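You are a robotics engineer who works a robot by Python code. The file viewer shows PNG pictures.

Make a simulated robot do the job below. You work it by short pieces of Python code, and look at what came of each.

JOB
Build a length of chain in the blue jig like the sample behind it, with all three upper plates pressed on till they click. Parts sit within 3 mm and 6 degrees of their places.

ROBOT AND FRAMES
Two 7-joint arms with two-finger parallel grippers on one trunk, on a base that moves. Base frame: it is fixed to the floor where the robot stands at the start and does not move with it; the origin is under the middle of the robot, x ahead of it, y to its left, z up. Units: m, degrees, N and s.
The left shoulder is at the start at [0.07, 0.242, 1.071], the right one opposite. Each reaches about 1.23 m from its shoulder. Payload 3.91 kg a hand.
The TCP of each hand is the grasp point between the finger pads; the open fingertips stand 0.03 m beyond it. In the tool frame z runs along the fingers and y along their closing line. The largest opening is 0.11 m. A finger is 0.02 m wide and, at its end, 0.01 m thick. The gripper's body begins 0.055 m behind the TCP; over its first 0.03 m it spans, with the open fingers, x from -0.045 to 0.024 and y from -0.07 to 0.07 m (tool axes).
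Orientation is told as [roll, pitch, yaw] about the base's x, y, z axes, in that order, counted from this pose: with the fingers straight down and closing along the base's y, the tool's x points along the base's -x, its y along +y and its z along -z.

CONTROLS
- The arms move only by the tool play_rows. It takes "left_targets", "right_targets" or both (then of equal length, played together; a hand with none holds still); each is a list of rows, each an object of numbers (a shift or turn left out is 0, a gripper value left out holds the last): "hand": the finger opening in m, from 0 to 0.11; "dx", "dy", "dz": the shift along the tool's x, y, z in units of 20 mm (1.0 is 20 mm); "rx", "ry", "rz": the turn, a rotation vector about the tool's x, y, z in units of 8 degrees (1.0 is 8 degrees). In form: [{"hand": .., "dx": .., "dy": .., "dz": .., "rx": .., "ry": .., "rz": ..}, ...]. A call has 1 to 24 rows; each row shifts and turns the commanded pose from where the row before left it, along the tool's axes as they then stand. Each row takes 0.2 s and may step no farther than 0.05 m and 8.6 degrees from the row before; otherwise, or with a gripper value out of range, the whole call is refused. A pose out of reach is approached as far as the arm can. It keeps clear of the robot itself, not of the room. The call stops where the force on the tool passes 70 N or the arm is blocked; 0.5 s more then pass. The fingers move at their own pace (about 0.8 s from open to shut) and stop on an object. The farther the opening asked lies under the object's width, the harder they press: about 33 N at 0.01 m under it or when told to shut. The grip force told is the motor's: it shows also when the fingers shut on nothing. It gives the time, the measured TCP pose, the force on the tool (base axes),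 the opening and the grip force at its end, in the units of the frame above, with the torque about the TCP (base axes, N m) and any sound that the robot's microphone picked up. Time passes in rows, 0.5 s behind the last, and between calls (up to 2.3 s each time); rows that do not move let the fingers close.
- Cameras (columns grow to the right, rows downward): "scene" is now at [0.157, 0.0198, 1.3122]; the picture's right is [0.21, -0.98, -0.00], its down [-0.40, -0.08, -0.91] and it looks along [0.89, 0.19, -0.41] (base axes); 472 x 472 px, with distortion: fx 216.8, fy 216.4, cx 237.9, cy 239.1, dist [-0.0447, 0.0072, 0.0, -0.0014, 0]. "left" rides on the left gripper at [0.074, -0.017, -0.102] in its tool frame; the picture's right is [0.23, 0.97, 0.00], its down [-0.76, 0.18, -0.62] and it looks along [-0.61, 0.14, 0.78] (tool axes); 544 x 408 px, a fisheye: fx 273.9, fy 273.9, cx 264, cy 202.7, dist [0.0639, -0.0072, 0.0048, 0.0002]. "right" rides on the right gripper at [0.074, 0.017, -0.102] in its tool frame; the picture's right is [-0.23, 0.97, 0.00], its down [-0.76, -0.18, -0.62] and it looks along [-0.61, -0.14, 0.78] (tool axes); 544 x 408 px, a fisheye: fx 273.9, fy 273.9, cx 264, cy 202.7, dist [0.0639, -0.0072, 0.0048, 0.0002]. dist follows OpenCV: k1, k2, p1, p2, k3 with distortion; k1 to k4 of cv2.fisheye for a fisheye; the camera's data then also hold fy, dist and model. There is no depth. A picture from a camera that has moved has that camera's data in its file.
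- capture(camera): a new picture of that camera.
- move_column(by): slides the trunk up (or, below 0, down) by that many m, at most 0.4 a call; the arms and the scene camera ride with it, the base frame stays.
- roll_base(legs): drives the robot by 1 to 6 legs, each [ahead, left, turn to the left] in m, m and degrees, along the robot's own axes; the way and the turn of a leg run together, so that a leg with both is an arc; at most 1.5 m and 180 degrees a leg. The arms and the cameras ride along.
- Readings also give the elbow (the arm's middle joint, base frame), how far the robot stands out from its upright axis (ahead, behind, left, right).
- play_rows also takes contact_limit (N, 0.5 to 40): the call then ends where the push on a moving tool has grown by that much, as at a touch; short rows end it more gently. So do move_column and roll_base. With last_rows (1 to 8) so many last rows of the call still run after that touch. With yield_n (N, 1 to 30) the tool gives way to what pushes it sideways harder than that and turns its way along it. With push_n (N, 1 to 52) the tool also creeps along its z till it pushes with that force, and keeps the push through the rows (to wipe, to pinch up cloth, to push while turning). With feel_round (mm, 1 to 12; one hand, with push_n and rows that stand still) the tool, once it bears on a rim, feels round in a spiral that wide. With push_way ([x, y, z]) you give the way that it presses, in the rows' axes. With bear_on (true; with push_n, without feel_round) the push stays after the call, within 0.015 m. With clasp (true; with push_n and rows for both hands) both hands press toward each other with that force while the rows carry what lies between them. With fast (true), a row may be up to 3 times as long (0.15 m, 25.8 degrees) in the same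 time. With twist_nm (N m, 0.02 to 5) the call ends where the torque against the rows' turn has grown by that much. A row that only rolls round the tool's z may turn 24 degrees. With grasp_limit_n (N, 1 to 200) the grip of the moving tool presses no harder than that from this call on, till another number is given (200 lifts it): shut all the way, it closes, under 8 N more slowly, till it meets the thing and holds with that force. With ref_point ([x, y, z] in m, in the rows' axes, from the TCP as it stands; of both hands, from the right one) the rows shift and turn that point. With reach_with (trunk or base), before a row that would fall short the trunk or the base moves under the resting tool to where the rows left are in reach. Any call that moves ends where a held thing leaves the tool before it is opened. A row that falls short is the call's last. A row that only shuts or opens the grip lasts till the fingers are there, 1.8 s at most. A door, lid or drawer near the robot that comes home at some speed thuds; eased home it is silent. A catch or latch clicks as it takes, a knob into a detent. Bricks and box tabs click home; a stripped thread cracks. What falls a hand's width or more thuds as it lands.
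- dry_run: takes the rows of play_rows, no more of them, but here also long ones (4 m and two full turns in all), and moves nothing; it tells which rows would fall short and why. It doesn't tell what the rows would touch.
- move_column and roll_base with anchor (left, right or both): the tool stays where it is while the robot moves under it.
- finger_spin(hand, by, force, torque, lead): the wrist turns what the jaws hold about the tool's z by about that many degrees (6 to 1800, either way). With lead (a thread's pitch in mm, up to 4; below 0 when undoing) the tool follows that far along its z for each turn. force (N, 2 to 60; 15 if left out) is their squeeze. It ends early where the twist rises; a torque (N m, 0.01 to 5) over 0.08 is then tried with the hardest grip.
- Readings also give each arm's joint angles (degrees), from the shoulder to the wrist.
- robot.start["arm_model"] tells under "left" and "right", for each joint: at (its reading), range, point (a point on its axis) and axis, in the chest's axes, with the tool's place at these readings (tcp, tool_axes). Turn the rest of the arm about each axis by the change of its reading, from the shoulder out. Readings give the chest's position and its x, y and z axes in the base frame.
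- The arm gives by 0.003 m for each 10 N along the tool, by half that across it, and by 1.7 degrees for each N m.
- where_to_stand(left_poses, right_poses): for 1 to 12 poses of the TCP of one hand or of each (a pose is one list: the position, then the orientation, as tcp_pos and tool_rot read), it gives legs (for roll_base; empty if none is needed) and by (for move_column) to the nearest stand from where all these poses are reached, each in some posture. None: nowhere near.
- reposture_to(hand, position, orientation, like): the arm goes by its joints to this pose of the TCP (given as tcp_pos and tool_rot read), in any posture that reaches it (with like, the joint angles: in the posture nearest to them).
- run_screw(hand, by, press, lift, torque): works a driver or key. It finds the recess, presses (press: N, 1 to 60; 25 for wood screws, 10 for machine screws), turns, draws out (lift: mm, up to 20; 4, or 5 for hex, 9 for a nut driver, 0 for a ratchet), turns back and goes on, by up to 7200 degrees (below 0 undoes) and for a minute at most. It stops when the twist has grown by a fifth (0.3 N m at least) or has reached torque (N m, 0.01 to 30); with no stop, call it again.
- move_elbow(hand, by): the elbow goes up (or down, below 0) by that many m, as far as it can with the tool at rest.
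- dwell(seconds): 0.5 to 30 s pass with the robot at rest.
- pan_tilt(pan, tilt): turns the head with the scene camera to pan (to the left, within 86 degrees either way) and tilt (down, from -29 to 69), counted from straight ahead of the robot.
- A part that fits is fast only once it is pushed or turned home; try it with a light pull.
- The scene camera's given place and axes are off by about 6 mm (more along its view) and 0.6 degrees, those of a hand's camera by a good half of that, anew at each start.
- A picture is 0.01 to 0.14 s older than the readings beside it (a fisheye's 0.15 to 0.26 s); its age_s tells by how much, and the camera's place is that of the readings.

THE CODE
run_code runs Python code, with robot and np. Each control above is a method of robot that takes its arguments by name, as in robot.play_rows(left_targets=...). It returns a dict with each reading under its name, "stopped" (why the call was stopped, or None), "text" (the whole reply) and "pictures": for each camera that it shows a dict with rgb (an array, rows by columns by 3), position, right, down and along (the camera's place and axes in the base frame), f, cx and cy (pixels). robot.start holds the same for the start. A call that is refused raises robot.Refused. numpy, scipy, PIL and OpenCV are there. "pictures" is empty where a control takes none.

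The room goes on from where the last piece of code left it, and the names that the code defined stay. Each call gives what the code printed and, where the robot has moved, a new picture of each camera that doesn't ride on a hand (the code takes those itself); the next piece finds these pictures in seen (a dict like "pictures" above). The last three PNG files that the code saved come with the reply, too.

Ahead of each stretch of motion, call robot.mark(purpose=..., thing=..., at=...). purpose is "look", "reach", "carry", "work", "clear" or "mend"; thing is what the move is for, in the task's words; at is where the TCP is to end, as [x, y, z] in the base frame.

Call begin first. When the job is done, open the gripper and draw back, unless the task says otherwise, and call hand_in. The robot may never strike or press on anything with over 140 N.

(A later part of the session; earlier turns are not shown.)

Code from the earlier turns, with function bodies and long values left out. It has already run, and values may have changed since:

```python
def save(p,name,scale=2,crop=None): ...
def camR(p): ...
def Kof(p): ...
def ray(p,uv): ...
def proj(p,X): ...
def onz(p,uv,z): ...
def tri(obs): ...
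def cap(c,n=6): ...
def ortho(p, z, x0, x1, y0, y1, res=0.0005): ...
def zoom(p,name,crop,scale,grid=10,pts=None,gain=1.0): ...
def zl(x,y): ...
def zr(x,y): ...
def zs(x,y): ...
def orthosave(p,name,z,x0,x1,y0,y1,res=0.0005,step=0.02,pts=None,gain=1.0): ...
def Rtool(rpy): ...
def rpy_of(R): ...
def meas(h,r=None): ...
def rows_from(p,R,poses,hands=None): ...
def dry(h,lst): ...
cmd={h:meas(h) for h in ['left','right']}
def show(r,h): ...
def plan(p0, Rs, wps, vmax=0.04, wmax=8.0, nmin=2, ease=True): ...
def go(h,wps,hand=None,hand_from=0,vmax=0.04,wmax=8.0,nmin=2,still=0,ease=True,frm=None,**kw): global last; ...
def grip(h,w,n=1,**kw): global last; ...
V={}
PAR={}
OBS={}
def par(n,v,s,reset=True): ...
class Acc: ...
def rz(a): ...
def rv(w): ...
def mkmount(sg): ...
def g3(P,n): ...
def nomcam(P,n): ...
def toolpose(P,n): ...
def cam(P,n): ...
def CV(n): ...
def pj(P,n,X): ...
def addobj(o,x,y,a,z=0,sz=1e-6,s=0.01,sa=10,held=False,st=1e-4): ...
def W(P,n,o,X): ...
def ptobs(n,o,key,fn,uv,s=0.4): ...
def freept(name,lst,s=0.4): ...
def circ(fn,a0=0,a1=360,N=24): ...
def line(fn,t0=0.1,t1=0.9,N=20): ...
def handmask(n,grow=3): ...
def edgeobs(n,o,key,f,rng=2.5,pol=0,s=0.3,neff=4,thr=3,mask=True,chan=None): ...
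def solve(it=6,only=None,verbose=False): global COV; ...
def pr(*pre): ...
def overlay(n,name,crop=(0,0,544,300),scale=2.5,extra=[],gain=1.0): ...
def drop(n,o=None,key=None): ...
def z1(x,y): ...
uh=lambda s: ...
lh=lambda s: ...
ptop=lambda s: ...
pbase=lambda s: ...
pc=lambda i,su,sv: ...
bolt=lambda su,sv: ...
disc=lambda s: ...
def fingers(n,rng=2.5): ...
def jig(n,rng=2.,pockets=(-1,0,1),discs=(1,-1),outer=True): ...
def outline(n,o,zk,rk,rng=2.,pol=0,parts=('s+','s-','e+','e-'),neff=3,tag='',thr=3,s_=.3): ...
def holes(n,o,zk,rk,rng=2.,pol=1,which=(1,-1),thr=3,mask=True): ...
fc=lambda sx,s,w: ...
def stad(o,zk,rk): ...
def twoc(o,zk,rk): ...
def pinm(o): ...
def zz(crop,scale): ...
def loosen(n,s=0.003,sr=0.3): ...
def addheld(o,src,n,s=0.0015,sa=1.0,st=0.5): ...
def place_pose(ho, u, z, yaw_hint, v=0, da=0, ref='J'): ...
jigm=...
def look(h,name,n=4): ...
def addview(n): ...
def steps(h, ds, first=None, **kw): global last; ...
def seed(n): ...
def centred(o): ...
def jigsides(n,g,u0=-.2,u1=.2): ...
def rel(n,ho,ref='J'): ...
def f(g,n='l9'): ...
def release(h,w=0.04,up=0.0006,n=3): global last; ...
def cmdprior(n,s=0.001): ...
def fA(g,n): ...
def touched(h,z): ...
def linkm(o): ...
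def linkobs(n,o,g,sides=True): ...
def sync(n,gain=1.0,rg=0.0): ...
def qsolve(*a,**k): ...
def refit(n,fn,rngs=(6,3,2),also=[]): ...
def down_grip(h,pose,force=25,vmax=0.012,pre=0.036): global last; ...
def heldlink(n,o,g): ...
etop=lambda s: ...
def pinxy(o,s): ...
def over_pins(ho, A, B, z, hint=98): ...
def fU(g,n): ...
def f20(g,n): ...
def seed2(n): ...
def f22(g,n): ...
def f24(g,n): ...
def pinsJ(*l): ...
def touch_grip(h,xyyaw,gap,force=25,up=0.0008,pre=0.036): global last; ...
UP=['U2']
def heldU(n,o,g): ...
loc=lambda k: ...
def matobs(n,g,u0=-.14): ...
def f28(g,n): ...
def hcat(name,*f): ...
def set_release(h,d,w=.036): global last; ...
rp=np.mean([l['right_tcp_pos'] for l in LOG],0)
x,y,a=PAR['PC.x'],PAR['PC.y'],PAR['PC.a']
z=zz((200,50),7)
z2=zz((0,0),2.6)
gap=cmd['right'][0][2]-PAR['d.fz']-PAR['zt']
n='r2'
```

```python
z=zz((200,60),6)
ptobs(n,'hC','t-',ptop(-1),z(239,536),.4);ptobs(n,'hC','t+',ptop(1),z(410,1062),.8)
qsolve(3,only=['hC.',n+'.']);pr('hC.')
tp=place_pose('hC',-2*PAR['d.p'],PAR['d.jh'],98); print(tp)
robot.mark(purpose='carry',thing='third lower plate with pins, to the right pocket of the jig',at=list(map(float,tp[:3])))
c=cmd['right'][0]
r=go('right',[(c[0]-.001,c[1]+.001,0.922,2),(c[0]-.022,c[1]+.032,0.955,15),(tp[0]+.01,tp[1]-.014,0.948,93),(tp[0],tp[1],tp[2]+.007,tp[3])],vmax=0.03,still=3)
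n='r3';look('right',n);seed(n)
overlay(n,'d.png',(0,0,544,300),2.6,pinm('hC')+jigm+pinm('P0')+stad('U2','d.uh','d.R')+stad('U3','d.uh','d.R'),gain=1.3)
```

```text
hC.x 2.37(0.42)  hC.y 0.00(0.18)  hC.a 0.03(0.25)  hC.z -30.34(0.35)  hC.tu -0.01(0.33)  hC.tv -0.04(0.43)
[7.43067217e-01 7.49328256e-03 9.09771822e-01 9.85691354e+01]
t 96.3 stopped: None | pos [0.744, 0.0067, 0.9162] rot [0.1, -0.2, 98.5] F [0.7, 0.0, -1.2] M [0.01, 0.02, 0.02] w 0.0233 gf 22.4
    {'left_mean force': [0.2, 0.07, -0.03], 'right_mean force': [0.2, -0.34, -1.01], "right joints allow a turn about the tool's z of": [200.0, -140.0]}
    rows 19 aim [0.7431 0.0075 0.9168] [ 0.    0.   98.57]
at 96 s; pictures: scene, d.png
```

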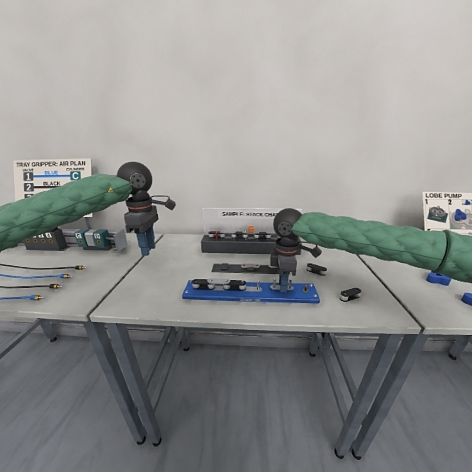

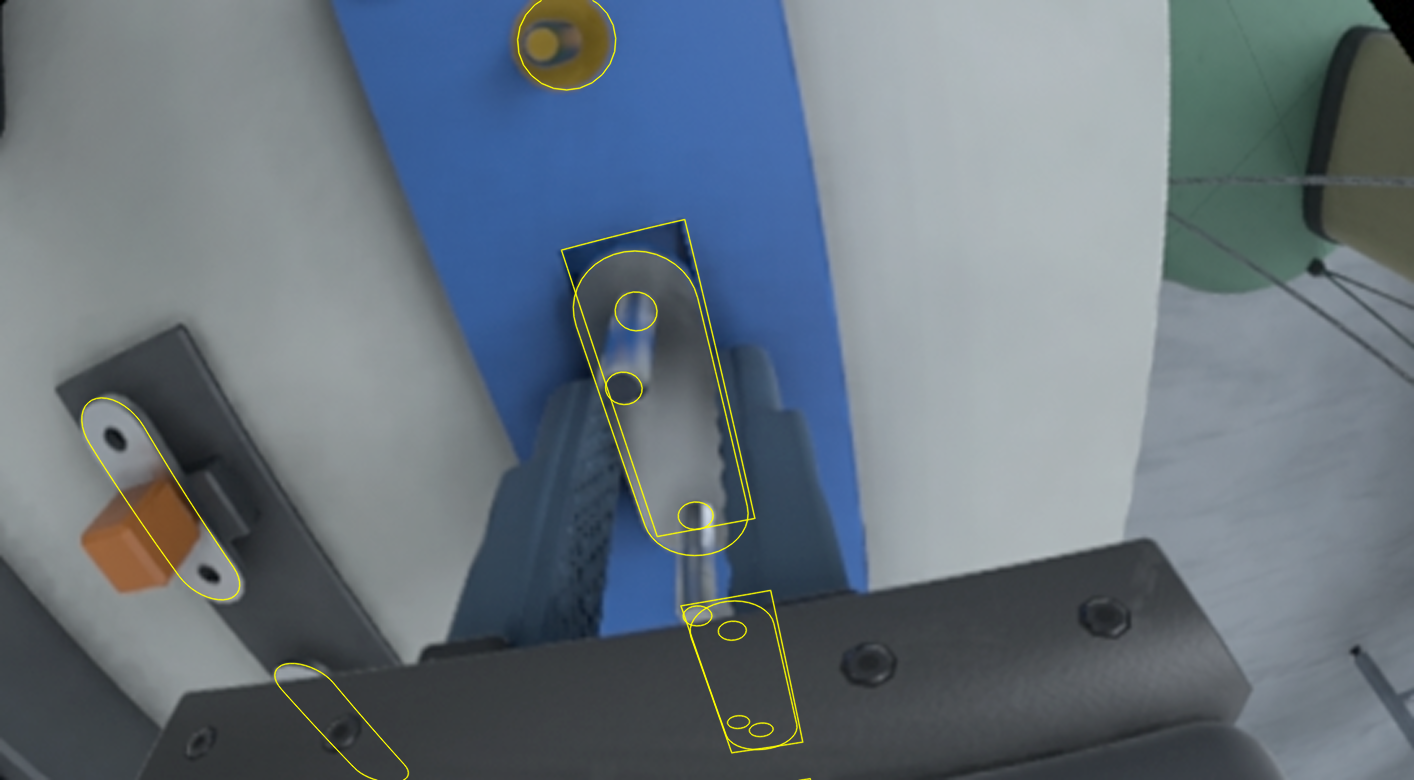

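```python
par('d.jz',.016,.005)
def jigsides(n,g,u0=-.2,u1=.2,ss=(1,-1)):
    for s in ss: edgeobs(n,'J','side%d'%s,line(lambda P,s=s:([u1 if s>0 else u0,s*P['d.jw'],P['d.jz']],[u0 if s>0 else u1,s*P['d.jw'],P['d.jz']]),0,1,40),g,pol=1,neff=8,thr=10 if s>0 else 6,chan=None if s>0 else [.7,.3,0],s=.3 if s>0 else .6)
PAR['d.jz']=PAR['d.jh']
rngs={'l8':(-.09,.03),'l9':(-.09,.03),'l10':(-.09,.03),'l20':(.04,.2),'l21':(.04,.2),'l24':(-.06,.1),'l25':(-.06,.1)}
for m in [k[0] for k in list(OBS) if len(k)==3 and k[2]=='side1']:
    drop(m,'J','side');jigsides(m,2,*rngs.get(m,(0,.14)),ss=(1,))
drop('l10','P0','H')
z2=zz((0,0),2.6)
ptobs(n,'U3','h-',uh(-1),z2(115,439),.6);ptobs(n,'U3','h+',uh(1),z2(208,574),.6)
def fr(g,n):
    jig(n,g,pockets=(-1,),discs=(-1,))
    for k in('p-1v','p-1u+'): drop(n,'J',k)
    edgeobs(n,'J','disc-1',circ(lambda P:(-3.5*P['d.p'],0,P['d.jh']+P['d.dh'],P['d.dr']),-60,230),g,pol=1,chan=[-.5,0,.5],thr=10,neff=5)
    jigsides(n,g,-.2,-.03)
    edgeobs(n,'M','near',line(lambda P:([.0,P['m.vn'],P['m.zn']],[-.145,P['m.vn'],P['m.zn']]),0,1,30),g,pol=1,neff=4,thr=12)
    edgeobs(n,'M','end2',line(lambda P:([P['m.u2'],P['m.vn'],P['m.z']],[P['m.u2'],P['m.vf'],P['m.z']]),.08,.92,14),g,pol=1,neff=3,thr=12)
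    if 'U3' in UP: holes(n,'U3','d.uh','d.uhr',rng=min(g,2.5))
UP=['U2','U3']
refit(n,lambda g:fr(g,n),(3,2),['U3.','m.u2']);solve(4);fr(2,n);solve(2)
pr('right.',n+'.','hC.','U3.','d.jz','d.jw','m.','J.');sync(n,0);rel(n,'hC');print(-2*PAR['d.p'])
overlay(n,'d.png',(0,0,400,250),3.5,pinm('hC')+jigm[:4],gain=1.3)
overlay(n,'c.png',(190,60,300,160),9,pinm('hC')+jigm[:4],gain=1.5)
```

```text
r3 worst [(16.5, ('J', 'disc-1')), (9.4, ('U3', 'H1')), (6.4, ('U3', 'H-1')), (3.0, ('tcp',))]
cost 746.1 groups 575 worst [(7.7, ('r3', 'U3', 'H1')), (7.5, ('l29', 'J', 'side1')), (7.3, ('l5', 'tcp')), (6.8, ('l0', 'LC', 'h-')), (6.3, ('l0', 'LB', 'h+')), (6.3, ('l28', 'J', 'side1'))]
cost 745.7 groups 575 worst [(7.5, ('l29', 'J', 'side1')), (7.3, ('r3', 'U3', 'H1')), (7.2, ('l5', 'tcp')), (6.8, ('l0', 'LC', 'h-')), (6.3, ('l0', 'LB', 'h+')), (6.3, ('l28', 'J', 'side1'))]
right.tx 4.62(0.26)  right.rx -0.40(0.10)  right.ty 1.99(0.61)  right.ry 0.03(0.08)  right.tz 1.44(0.80)  right.rz 0.14(0.06)  right.f 0.20(1.58)
r3.tx -0.88(0.34)  r3.rx 0.03(0.07)  r3.ty -0.69(0.35)  r3.ry -0.01(0.07)  r3.tz 1.02(0.44)  r3.rz -0.08(0.06)
hC.x 2.36(0.47)  hC.y 0.02(0.18)  hC.a 0.00(0.25)  hC.z -30.26(0.99)  hC.tu -0.09(0.35)  hC.tv -0.08(0.43)
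U3.x 892.76(0.44)  U3.y 28.31(0.41)  U3.a 96.94(0.39)  U3.z -0.00(0.00)
d.jz 15.43(0.73)
d.jw 39.65(0.26)
m.u 150.07(0.31)  m.u2 -150.03(0.42)  m.vn 29.90(0.45)  m.vf -30.24(0.42)  m.z 2.02(0.46)  m.zn 0.86(0.65)
J.x 727.84(0.17)  J.y 110.14(0.19)  J.a 98.68(0.05)  J.z -0.00(0.00)
true-cmd mm [ 0.08  0.11 -1.28] pos [0.7431 0.0076 0.9155] rpy [0.13, -0.16, 98.56] cmd rpy [0.0, 0.0, 98.57]
hC in J mm [[-101.23, 0.43, 25.2], [-75.84, 0.38, 25.3], [-126.62, 0.48, 25.09]]
-0.10155741297926912
at 96 s; pictures: d.png, c.png
```

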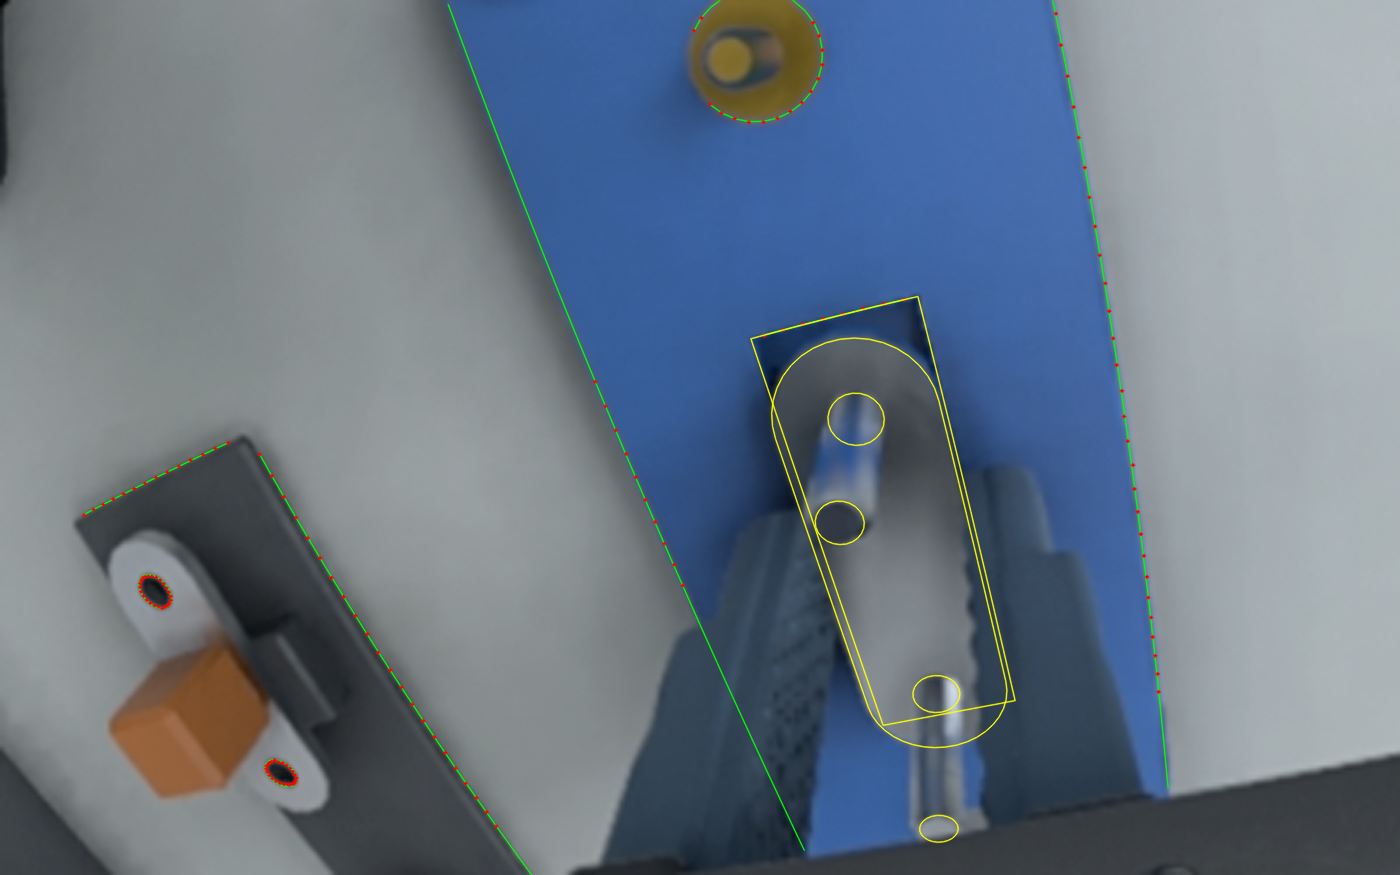

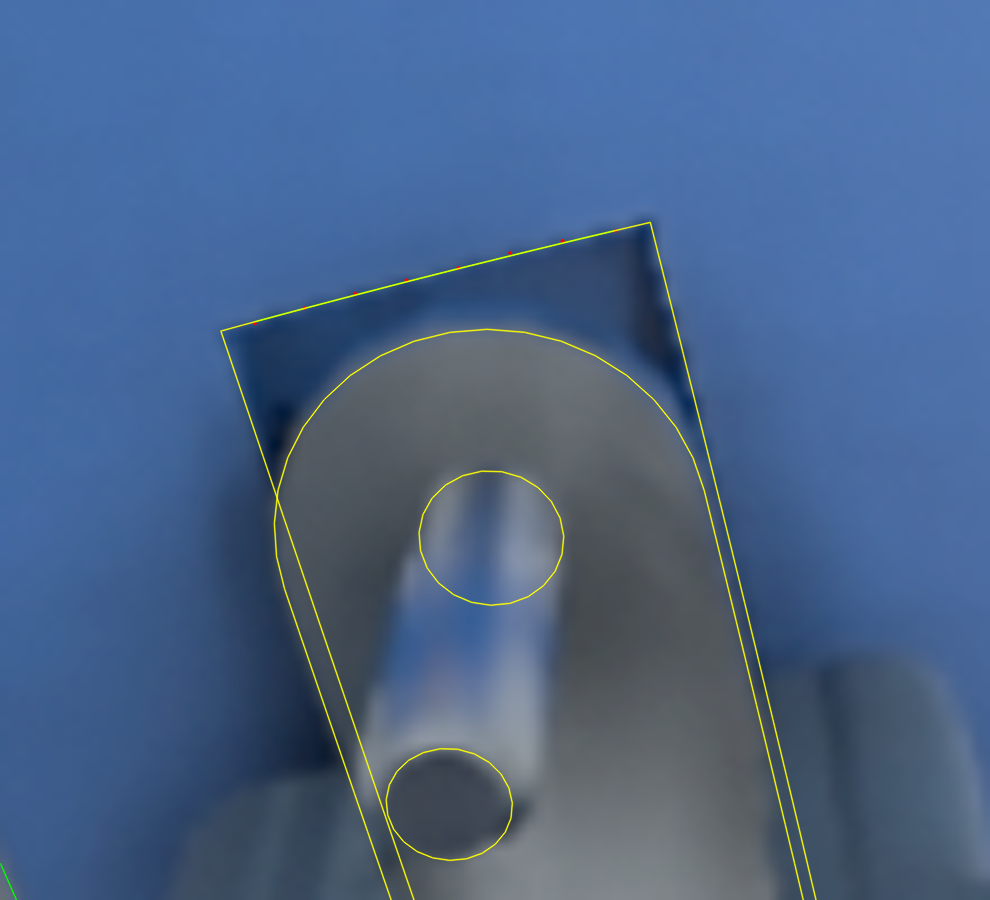

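```python
sync(n,.8)
tp=place_pose('hC',-2*PAR['d.p'],PAR['d.jh'],98)
r=steps('right',[.0015,.0015]+[.001]*7,first=(tp[0],tp[1],tp[3]),contact_limit=3)
touched('right',PAR['zt']+PAR['d.jh']+PAR['d.fz'])
n='r4';look('right',n);seed(n)
refit(n,lambda g:fr(g,n),(4,2,2));sync(n);Y=rel(n,'hC')
X=W(PAR,None,'J',[-2*PAR['d.p'],0,0])[0]
addobj('P2',X[0],X[1],PAR['J.a'],PAR['P0.z'],0.003,s=.002,sa=2);OBS[('P2z',)]=lambda P:np.array([(P['P2.z']-P['P0.z'])/.0001])
if abs(Y[0,0]+2*PAR['d.p'])<.00045 and abs(Y[0,1])<.0004:
    robot.mark(purpose='clear',thing='third lower plate with pins',at=list(map(float,cmd['right'][0]+[0,0,.05])))
    release('right',n=2,up=.0003)
    n='r5';look('right',n);seed(n);refit(n,lambda g:fr(g,n),(3,2));sync(n)
overlay(n,'c.png',(200,60,320,245),6,pinm('P2')+jigm[:4],gain=1.5)
```

```text
true-cmd mm [ 0.08  0.11 -1.28] pos [0.7431 0.0076 0.9155] rpy [0.13, -0.16, 98.56] cmd rpy [0.0, 0.0, 98.57]
t 98.6 stopped: stopped in row 9 (right hand): the force on the tool changed by as much as was asked; the commanded pose now lies on the row's line, as far along as the tool got | pos [0.7449, 0.0071, 0.9094] rot [0.1, -0.2, 98.5] F [0.1, 0.4, -0.5] M [0.01, -0.03, 0.01] w 0.0233 gf 22.1
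    {"right joints allow a turn about the tool's z of": [200.0, -140.0], 'stopped in row 9 (right hand)': "the force on the tool changed by as much as was asked; the commanded pose now lies on the row's line, as far along as the tool got"}
   aim [0.7435 0.0074 0.9057]
r4 worst [(5.5, ('U3', 'H1')), (3.7, ('U3', 'H-1')), (1.4, ('J', 'side1')), (1.4, ('J', 'disc-1'))]
true-cmd mm [0.84 0.2  0.04] pos [0.7444 0.0076 0.909 ] rpy [0.14, -0.2, 98.53] cmd rpy [0.0, 0.0, 98.67]
hC in J mm [[-101.38, -0.8, 18.68], [-76.0, -0.86, 18.81], [-126.77, -0.74, 18.56]]
at 99 s; pictures: scene, c.png
```

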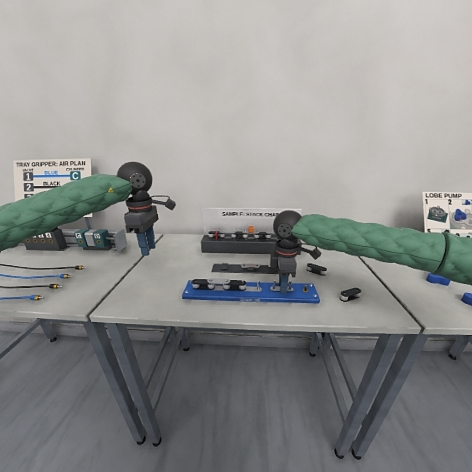

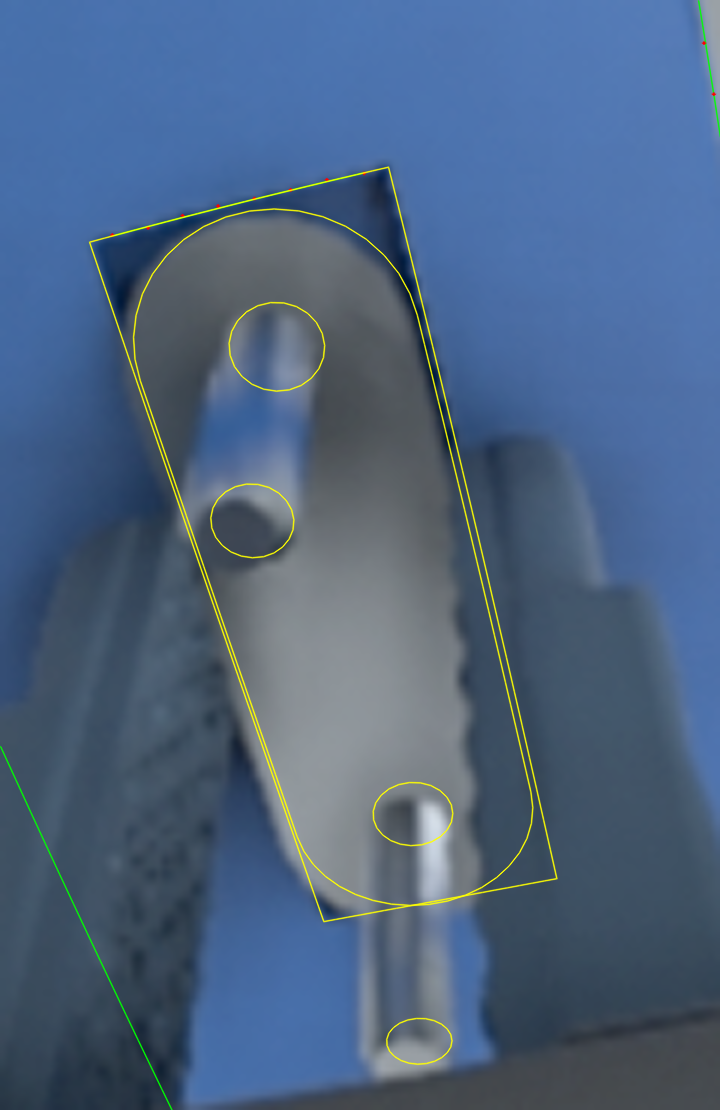

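```python
robot.mark(purpose='clear',thing='third lower plate with pins',at=list(map(float,cmd['right'][0]+[0,0,.05])))
p,R=cmd['right'];q=p+rz(PAR['J.a'])@[-0.0001,0.0006,0.0001]
r=robot.play_rows(right_targets=rows_from(p,R,[(q,R)]*4,[None,None,.04,.04]));last=r;show(r,'right');cmd['right']=(q,R)
n='r5';look('right',n);seed(n);refit(n,lambda g:fr(g,n),(3,2));sync(n)
overlay(n,'/tmp/t1.png',(200,60,320,245),5.5,pinm('P2')+jigm[:4],gain=1.5);zoom(V[n],'/tmp/t2.png',(200,60,320,245),5.5,gain=1.5);hcat('c.png','/tmp/t1.png','/tmp/t2.png')
```

```text
t 99.6 stopped: None | pos [0.7442, 0.0077, 0.9105] rot [0.1, -0.1, 98.5] F [-0.1, -0.2, 1.1] M [-0.03, -0.03, -0.02] w 0.0405 gf 0.0
    {'left_mean force': [0.07, 0.29, 0.27], 'right_mean force': [0.35, -0.07, 0.45], "right joints allow a turn about the tool's z of": [200.0, -140.0]}
r5 worst [(6.5, ('U3', 'H1')), (4.4, ('U3', 'H-1')), (2.5, ('tcp',)), (0.9, ('J', 'side1'))]
true-cmd mm [-0.45  0.7   0.04] pos [0.7434 0.0081 0.9091] rpy [0.17, -0.05, 98.5] cmd rpy [0.0, 0.0, 98.67]
at 100 s; pictures: scene, c.png
```

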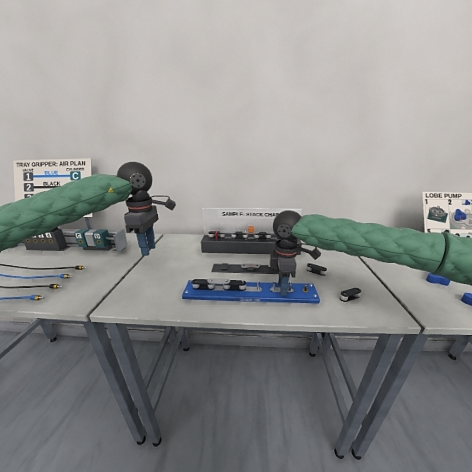

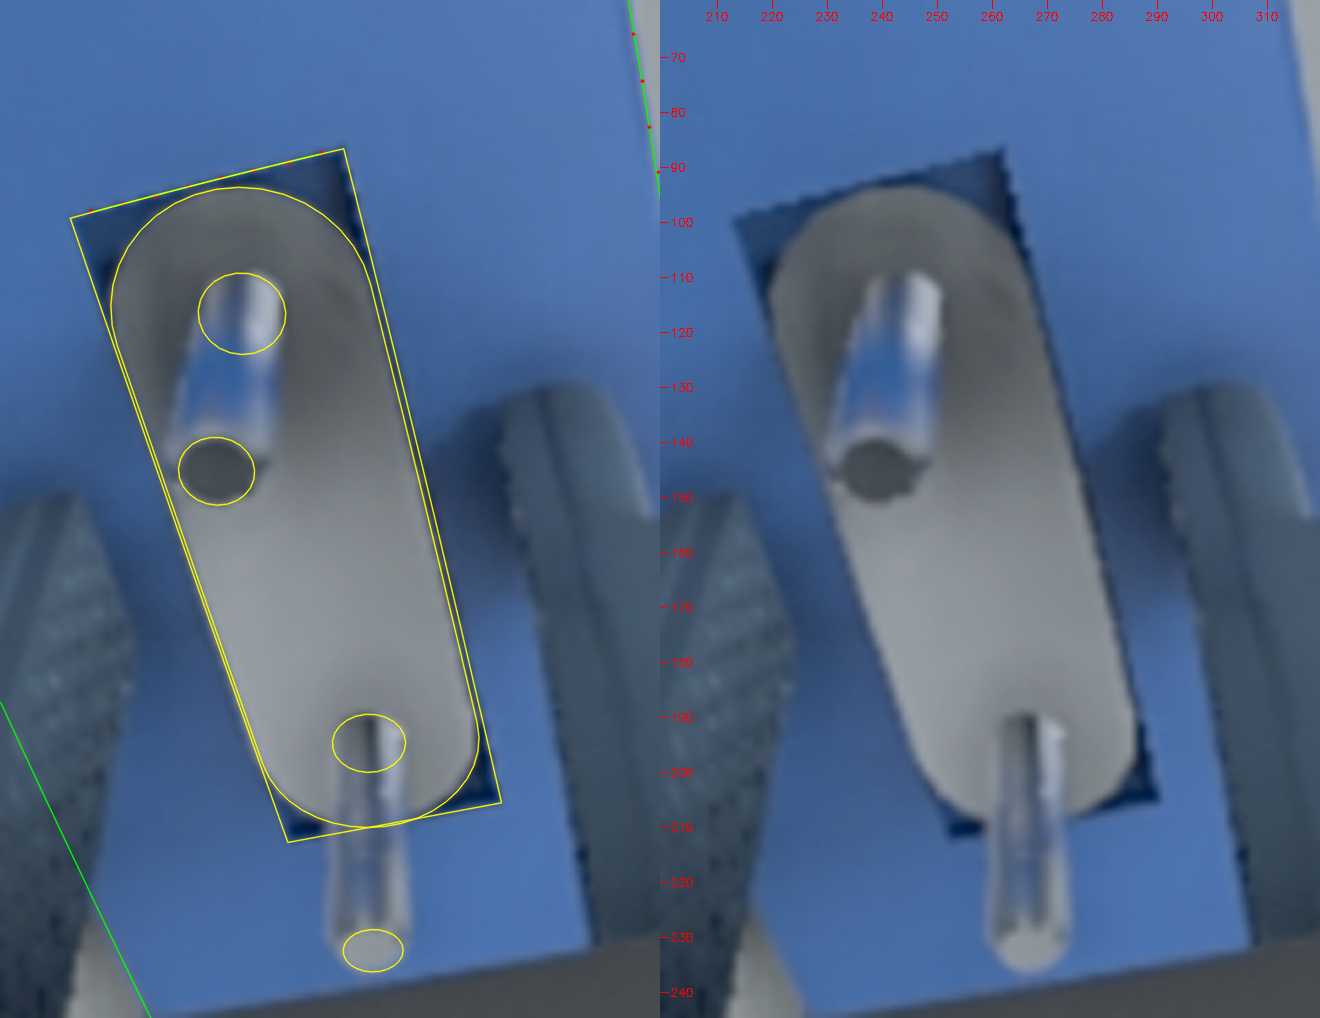

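```python
z=zz((200,60),5.5)
ptobs(n,'P2','t-',ptop(-1),z(877-660,471),.4);ptobs(n,'P2','t+',ptop(1),z(1029-660,951),.7)
outline(n,'P2','d.t','d.R',pol=-1,parts=('s+',),rng=1.2)
for k,fn,xy in[('c+-',pc(-1,1,-1),(950-660,839)),('c++',pc(-1,1,1),(1161-660,801)),('c--',pc(-1,-1,-1),(732-660,219)),('c-+',pc(-1,-1,1),(1004-660,147))]: ptobs(n,'J',k,fn,z(*xy),.6)
OBS[('r4','touch')]=lambda P:np.array([(toolpose(P,'r4')[0][2]-P['d.fz']-P['zt']-P['d.jh'])/0.0003])
fingers(n,2)
for m in('r3','r4','r5'): drop(m,'U3','H');outline(m,'U3','d.uh','d.R',pol=-1,parts=('e+',),rng=1.5)
solve(3);pr('P2.','LC.','right.');pinsJ(('P2',-1),('P2',1),('P0',-1),('J',-1));sync(n)
x,y,a=PAR['LC.x'],PAR['LC.y'],PAR['LC.a']
robot.mark(purpose='reach',thing='third roller link',at=[x,y,0.891])
c=cmd['right'][0]
r=go('right',[(c[0],c[1],0.943,98.6),(c[0]+.02,c[1]-.016,0.96,95),(x-.012,y+.01,0.945,a+2),(x,y,0.92,a),(x,y,0.902,a)],hand=0.042,vmax=0.03,still=2)
n='r6';look('right',n);seed(n)
refit(n,lambda g:linkobs(n,'LC',g),(6,3,2));sync(n,0)
overlay(n,'d.png',(0,0,544,300),2.6,linkm('LC')+jigm+pinm('P2')+linkm('LD'),gain=1.3)
```

```text
cost 764.6 groups 605 worst [(7.6, ('l29', 'J', 'side1')), (7.3, ('l5', 'tcp')), (6.4, ('l28', 'J', 'side1')), (6.4, ('l0', 'LB', 'h+')), (6.2, ('l0', 'LC', 'h-')), (6.1, ('r1', 'PC', 'H-1'))]
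P2.x 743.53(0.24)  P2.y 9.80(0.33)  P2.a 98.39(0.28)  P2.z 16.69(0.30)
LC.x 905.78(0.36)  LC.y -116.64(0.35)  LC.a 68.50(0.21)  LC.z -0.00(0.00)
right.tx 4.58(0.22)  right.rx -0.39(0.09)  right.ty 2.08(0.60)  right.ry 0.04(0.07)  right.tz 1.47(0.78)  right.rz 0.18(0.06)  right.f 0.39(1.48)
P2 -1 [-1.2688e+02 -8.0000e-02]
P2 1 [-76.1   -0.37]
P0 -1 [-25.65  -0.49]
J -1 [-177.76    0.  ]
true-cmd mm [ 0.21 -0.14  0.2 ] pos [0.7436 0.008  0.9093] rpy [0.19, -0.05, 98.51] cmd rpy [0.0, 0.0, 98.67]
t 102.4 stopped: None | pos [0.907, -0.1182, 0.902] rot [0.0, -0.1, 68.6] F [-0.3, -0.1, 0.8] M [-0.03, 0.01, 0.01] w 0.0405 gf 0.1
    {'left_mean force': [0.0, -0.2, -0.27], 'right_mean force': [-0.15, 0.12, -0.31], "right joints allow a turn about the tool's z of": [190.0, -150.0]}
    rows 13 aim [ 0.9058 -0.1166  0.902 ] [ 0.   0.  68.5]
r6 worst [(3.0, ('tcp',)), (1.2, ('LC', 'bot')), (0.7, ('LC', 'e+')), (0.6, ('LC', 's-'))]
true-cmd mm [ 0.17 -1.13  0.21] pos [ 0.906  -0.1178  0.9022] rpy [0.14, -0.0, 68.57] cmd rpy [0.0, 0.0, 68.5]
at 102 s; pictures: scene, d.png
```

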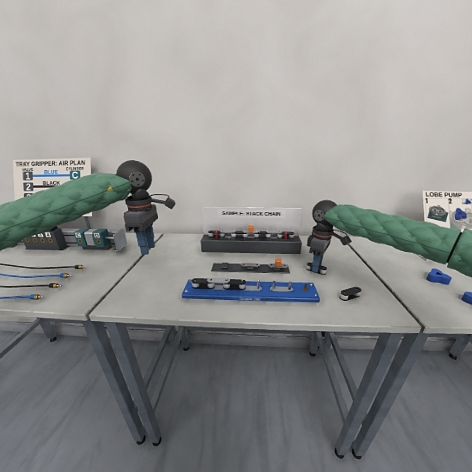

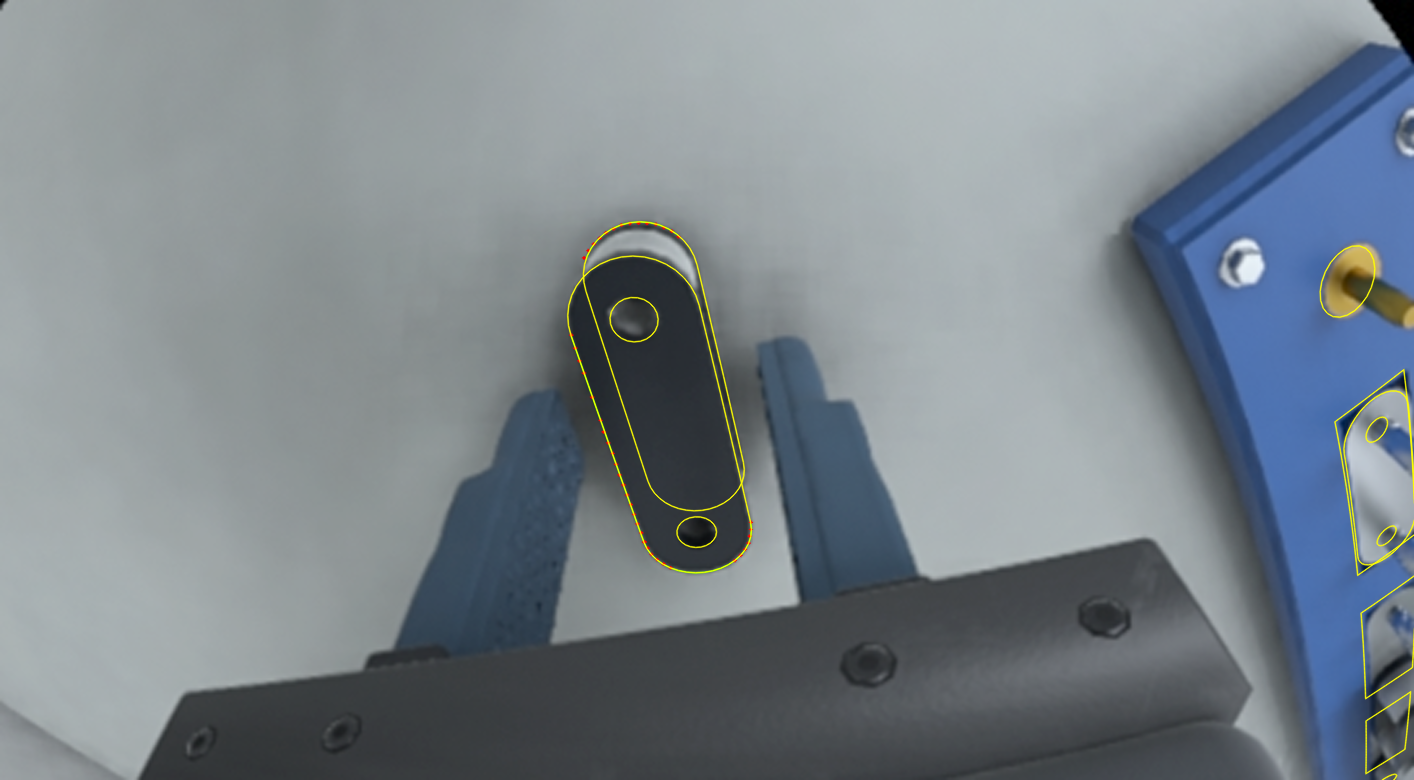

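```python
discR=lambda g,n:edgeobs(n,'J','disc-1',circ(lambda P:(-3.5*P['d.p'],0,P['d.jh']+P['d.dh'],P['d.dr']),130,400),g,pol=1,chan=[-.5,0,.5],thr=10,neff=5)
refit(n,lambda g:discR(g,n),(3,2),['LC.']);sync(n,.7)
x,y,a=PAR['LC.x'],PAR['LC.y'],PAR['LC.a']
down_grip('right',(x,y,PAR['zt']+PAR['d.fz']+.0013,a),vmax=.007)
n='r7';look('right',n);seed(n);cmdprior(n)
refit(n,lambda g:discR(g,n),(3,2))
addheld('hLC','LC',n);centred('hLC')
refit(n,lambda g:heldlink(n,'hLC',g),(4,2,2),['hLC.']);pr('hLC.');sync(n,.6)
overlay(n,'c.png',(200,60,320,245),6,linkm('hLC'),gain=1.8)
assert abs(last['right_grip_width']-.0237)<.001
ptz=PAR['P0.z']+PAR['d.ph']
tp=over_pins('hLC',('P2',1),('P0',-1),ptz+.005);print(tp)
robot.mark(purpose='carry',thing='third roller link, onto the pins of the middle and right lower plates',at=[float(tp[0]),float(tp[1]),0.910])
c=cmd['right'][0]
r=go('right',[(c[0]-.001,c[1]+.001,0.928,a+.5),(c[0]-.03,c[1]+.025,0.962,a+6),(tp[0]+.012,tp[1]-.012,0.963,97),(tp[0],tp[1],tp[2],tp[3])],vmax=0.03,still=3)
n='r8';look('right',n);seed(n)
overlay(n,'d.png',(0,0,400,250),3.5,linkm('hLC')+pinm('P2')+jigm[:4]+stad('U2','d.uh','d.R')+stad('U3','d.uh','d.R'),gain=1.3)
```

```text
r6 worst [(4.3, ('LC', 'bot')), (3.1, ('tcp',)), (1.6, ('J', 'disc-1')), (0.9, ('LC', 'e+'))]
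true-cmd mm [ 0.49 -0.69 -0.28] pos [ 0.9063 -0.1173  0.9017] rpy [0.13, 0.0, 68.54] cmd rpy [0.0, 0.0, 68.5]
t 104.5 stopped: None | pos [0.9062, -0.1166, 0.8923] rot [0.0, 0.3, 68.5] F [1.2, -0.3, -0.1] M [0.0, 0.02, 0.0] w 0.0236 gf 23.1
    {'left_mean force': [0.04, -0.11, 0.09], 'right_mean force': [-0.06, 0.1, 0.32], "right joints allow a turn about the tool's z of": [190.0, -150.0]}
r7 worst [(1.4, ('tcp',)), (1.4, ('J', 'disc-1')), (0.4, ('cmd',))]
r7 worst [(1.6, ('hLC', 'near')), (1.4, ('J', 'disc-1')), (1.3, ('hLC', 'bot')), (1.2, ('tcp',))]
hLC.x 0.81(0.19)  hLC.y 0.07(0.13)  hLC.a -0.03(0.19)  hLC.z -31.67(0.28)  hLC.tu -0.26(0.38)  hLC.tv 0.21(0.40)
true-cmd mm [ 0.64 -0.44  0.72] pos [ 0.9064 -0.117   0.8917] rpy [0.02, 0.26, 68.59] cmd rpy [0.0, 0.0, 68.53]
pin spacing 50.45 angle 98.57
[7.36255689e-01 5.90752661e-02 9.48883691e-01 9.86014227e+01]
t 107.6 stopped: None | pos [0.7343, 0.0593, 0.951] rot [0.2, 0.0, 98.6] F [0.0, 0.6, -0.7] M [-0.02, 0.0, 0.0] w 0.0236 gf 23.0
    {'left_mean force': [-0.01, 0.16, 0.27], 'right_mean force': [0.06, 0.19, -1.51], "right joints allow a turn about the tool's z of": [190.0, -150.0]}
    rows 15 aim [0.7363 0.0591 0.9489] [ 0.   0.  98.6]
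at 108 s; pictures: scene, c.png, d.png
```

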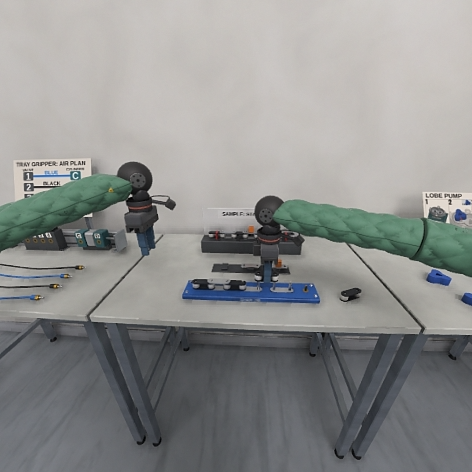

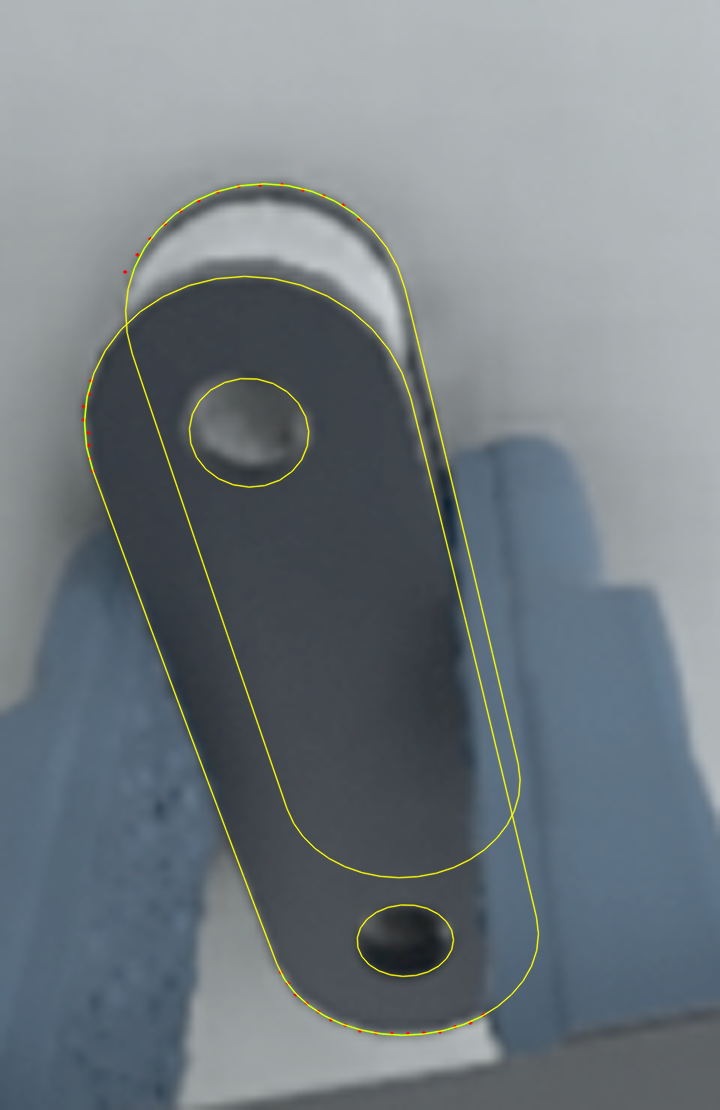

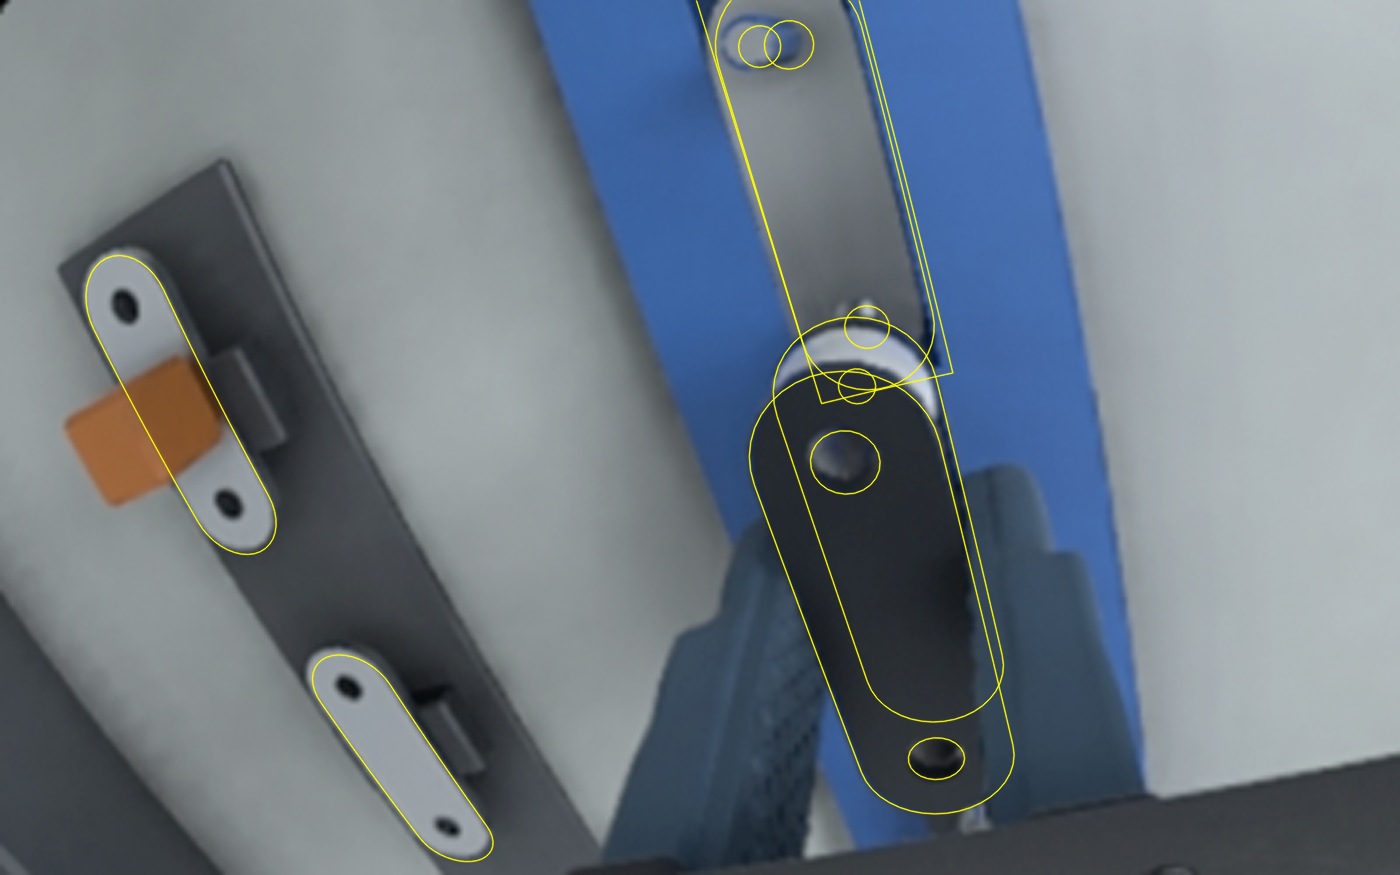

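```python
def fr2(g,n,u=(-.16,.03)):
    jigsides(n,g,*u,ss=(1,))
    edgeobs(n,'M','near',line(lambda P:([.14,P['m.vn'],P['m.zn']],[-.145,P['m.vn'],P['m.zn']]),0,1,50),g,pol=1,neff=6,thr=10,s=.4)
    edgeobs(n,'M','end2',line(lambda P:([P['m.u2'],P['m.vn'],P['m.z']],[P['m.u2'],P['m.vf'],P['m.z']]),.08,.92,14),g,pol=1,neff=3,thr=12)
    if 'U3' in UP: outline(n,'U3','d.uh','d.R',pol=-1,parts=('e+','e-'),rng=g)
    if 'U2' in UP: outline(n,'U2','d.uh','d.R',pol=-1,rng=g)
def p2obs(g,n):
    edgeobs(n,'J','p-1v+',line(lambda P:(pc(-1,1,1)(P),pc(-1,-1,1)(P)),.35,.95),min(g,2),pol=1,neff=3,s=.5)
refit(n,lambda g:fr2(g,n),(5,3,2),['U3.']);p2obs(2,n);holes(n,'P2','d.ph','d.ptr',pol=-1,which=(-1,),rng=1.5,thr=5);solve(3);pr('U3.','hLC.');sync(n,0);rel(n,'hLC');pinsJ(('P0',-1),('P2',1))
overlay(n,'d.png',(0,0,400,250),3.5,linkm('hLC')+pinm('P2'),gain=1.3)
```

```text
r8 worst [(6.3, ('J', 'side1')), (2.3, ('U2', 'e-')), (1.1, ('M', 'end2')), (1.0, ('U2', 's-'))]
cost 806.7 groups 629 worst [(8.5, ('r8', 'P2', 'H-1')), (7.9, ('l0', 'LC', 'h-')), (7.7, ('l29', 'J', 'side1')), (7.3, ('l5', 'tcp')), (6.5, ('l28', 'J', 'side1')), (6.3, ('l0', 'LB', 'h+'))]
U3.x 892.68(0.29)  U3.y 28.12(0.27)  U3.a 97.10(0.36)  U3.z 0.00(0.00)
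hLC.x 0.77(0.24)  hLC.y 0.07(0.14)  hLC.a -0.03(0.19)  hLC.z -31.62(0.95)  hLC.tu -0.25(0.39)  hLC.tv 0.18(0.40)
true-cmd mm [-1.75  0.82  1.42] pos [0.7345 0.0599 0.9503] rpy [0.23, 0.04, 98.62] cmd rpy [0.0, 0.0, 98.6]
hLC in J mm [[-49.85, 1.28, 58.63], [-24.45, 1.23, 58.53], [-75.24, 1.32, 58.72]]
P0 -1 [-25.65  -0.49]
P2 1 [-76.05  -0.35]
at 108 s; pictures: d.png
```

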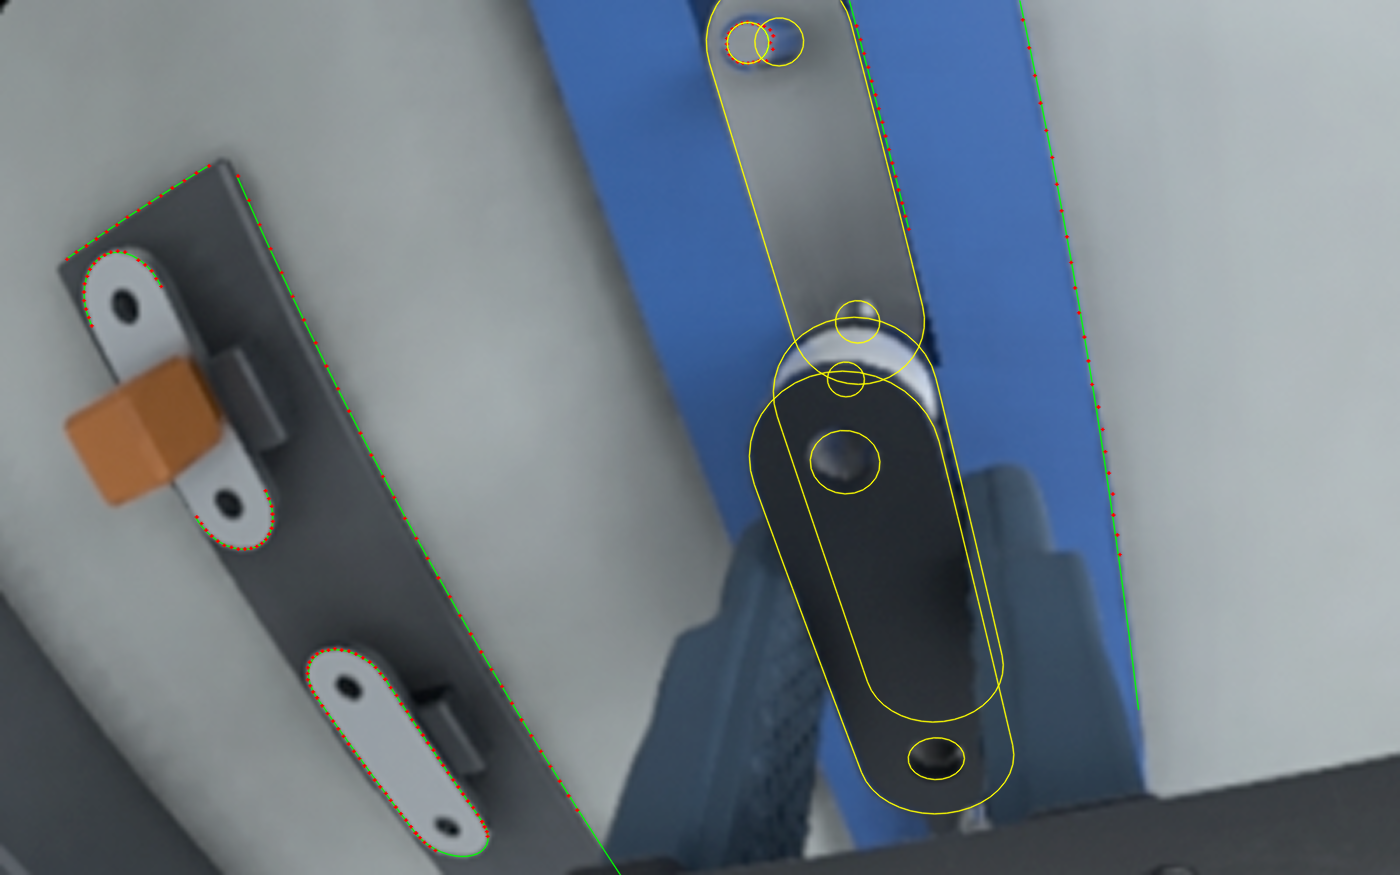

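```python
drop(n,'P2');sync(n,.65,0)
tp=over_pins('hLC',('P2',1),('P0',-1),ptz+.005)
r=steps('right',[.0015]*3+[.002]*3+[.003]*7+[.002]*3+[.001]*5,first=(tp[0]-.0001,tp[1],tp[3]),contact_limit=6)
n='r9';look('right',n)
seed2(n);refit(n,lambda g:fr2(g,n,(-.16,-.035)),(6,3,2));sync(n);rel(n,'hLC')
overlay(n,'d.png',(0,0,400,270),3.4,linkm('hLC')+pinm('P2')+twoc('P0','d.ph','d.ptr'),gain=1.3)
```

```text
true-cmd mm [-1.75  0.82  1.42] pos [0.7345 0.0599 0.9503] rpy [0.23, 0.04, 98.62] cmd rpy [0.0, 0.0, 98.6]
pin spacing 50.40 angle 98.55
t 112.2 stopped: stopped in row 20 (right hand): the force on the tool changed by as much as was asked; the commanded pose now lies on the row's line, as far along as the tool got | pos [0.738, 0.0585, 0.9117] rot [0.2, 0.0, 98.6] F [-0.6, 0.9, -1.0] M [0.04, -0.02, 0.01] w 0.0236 gf 22.8
    {"right joints allow a turn about the tool's z of": [190.0, -150.0], 'stopped in row 20 (right hand)': "the force on the tool changed by as much as was asked; the commanded pose now lies on the row's line, as far along as the tool got"}
   aim [0.7361 0.0591 0.9073]
r9 worst [(5.3, ('J', 'side1')), (1.5, ('tcp',)), (0.6, ('U3', 'e+')), (0.4, ('U2', 'e-'))]
true-cmd mm [ 0.92 -0.13 -0.3 ] pos [0.737  0.059  0.9114] rpy [0.19, 0.09, 98.63] cmd rpy [0.0, 0.0, 98.57]
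hLC in J mm [[-51.15, -1.11, 19.73], [-25.75, -1.15, 19.61], [-76.54, -1.07, 19.84]]
at 112 s; pictures: scene, d.png
```

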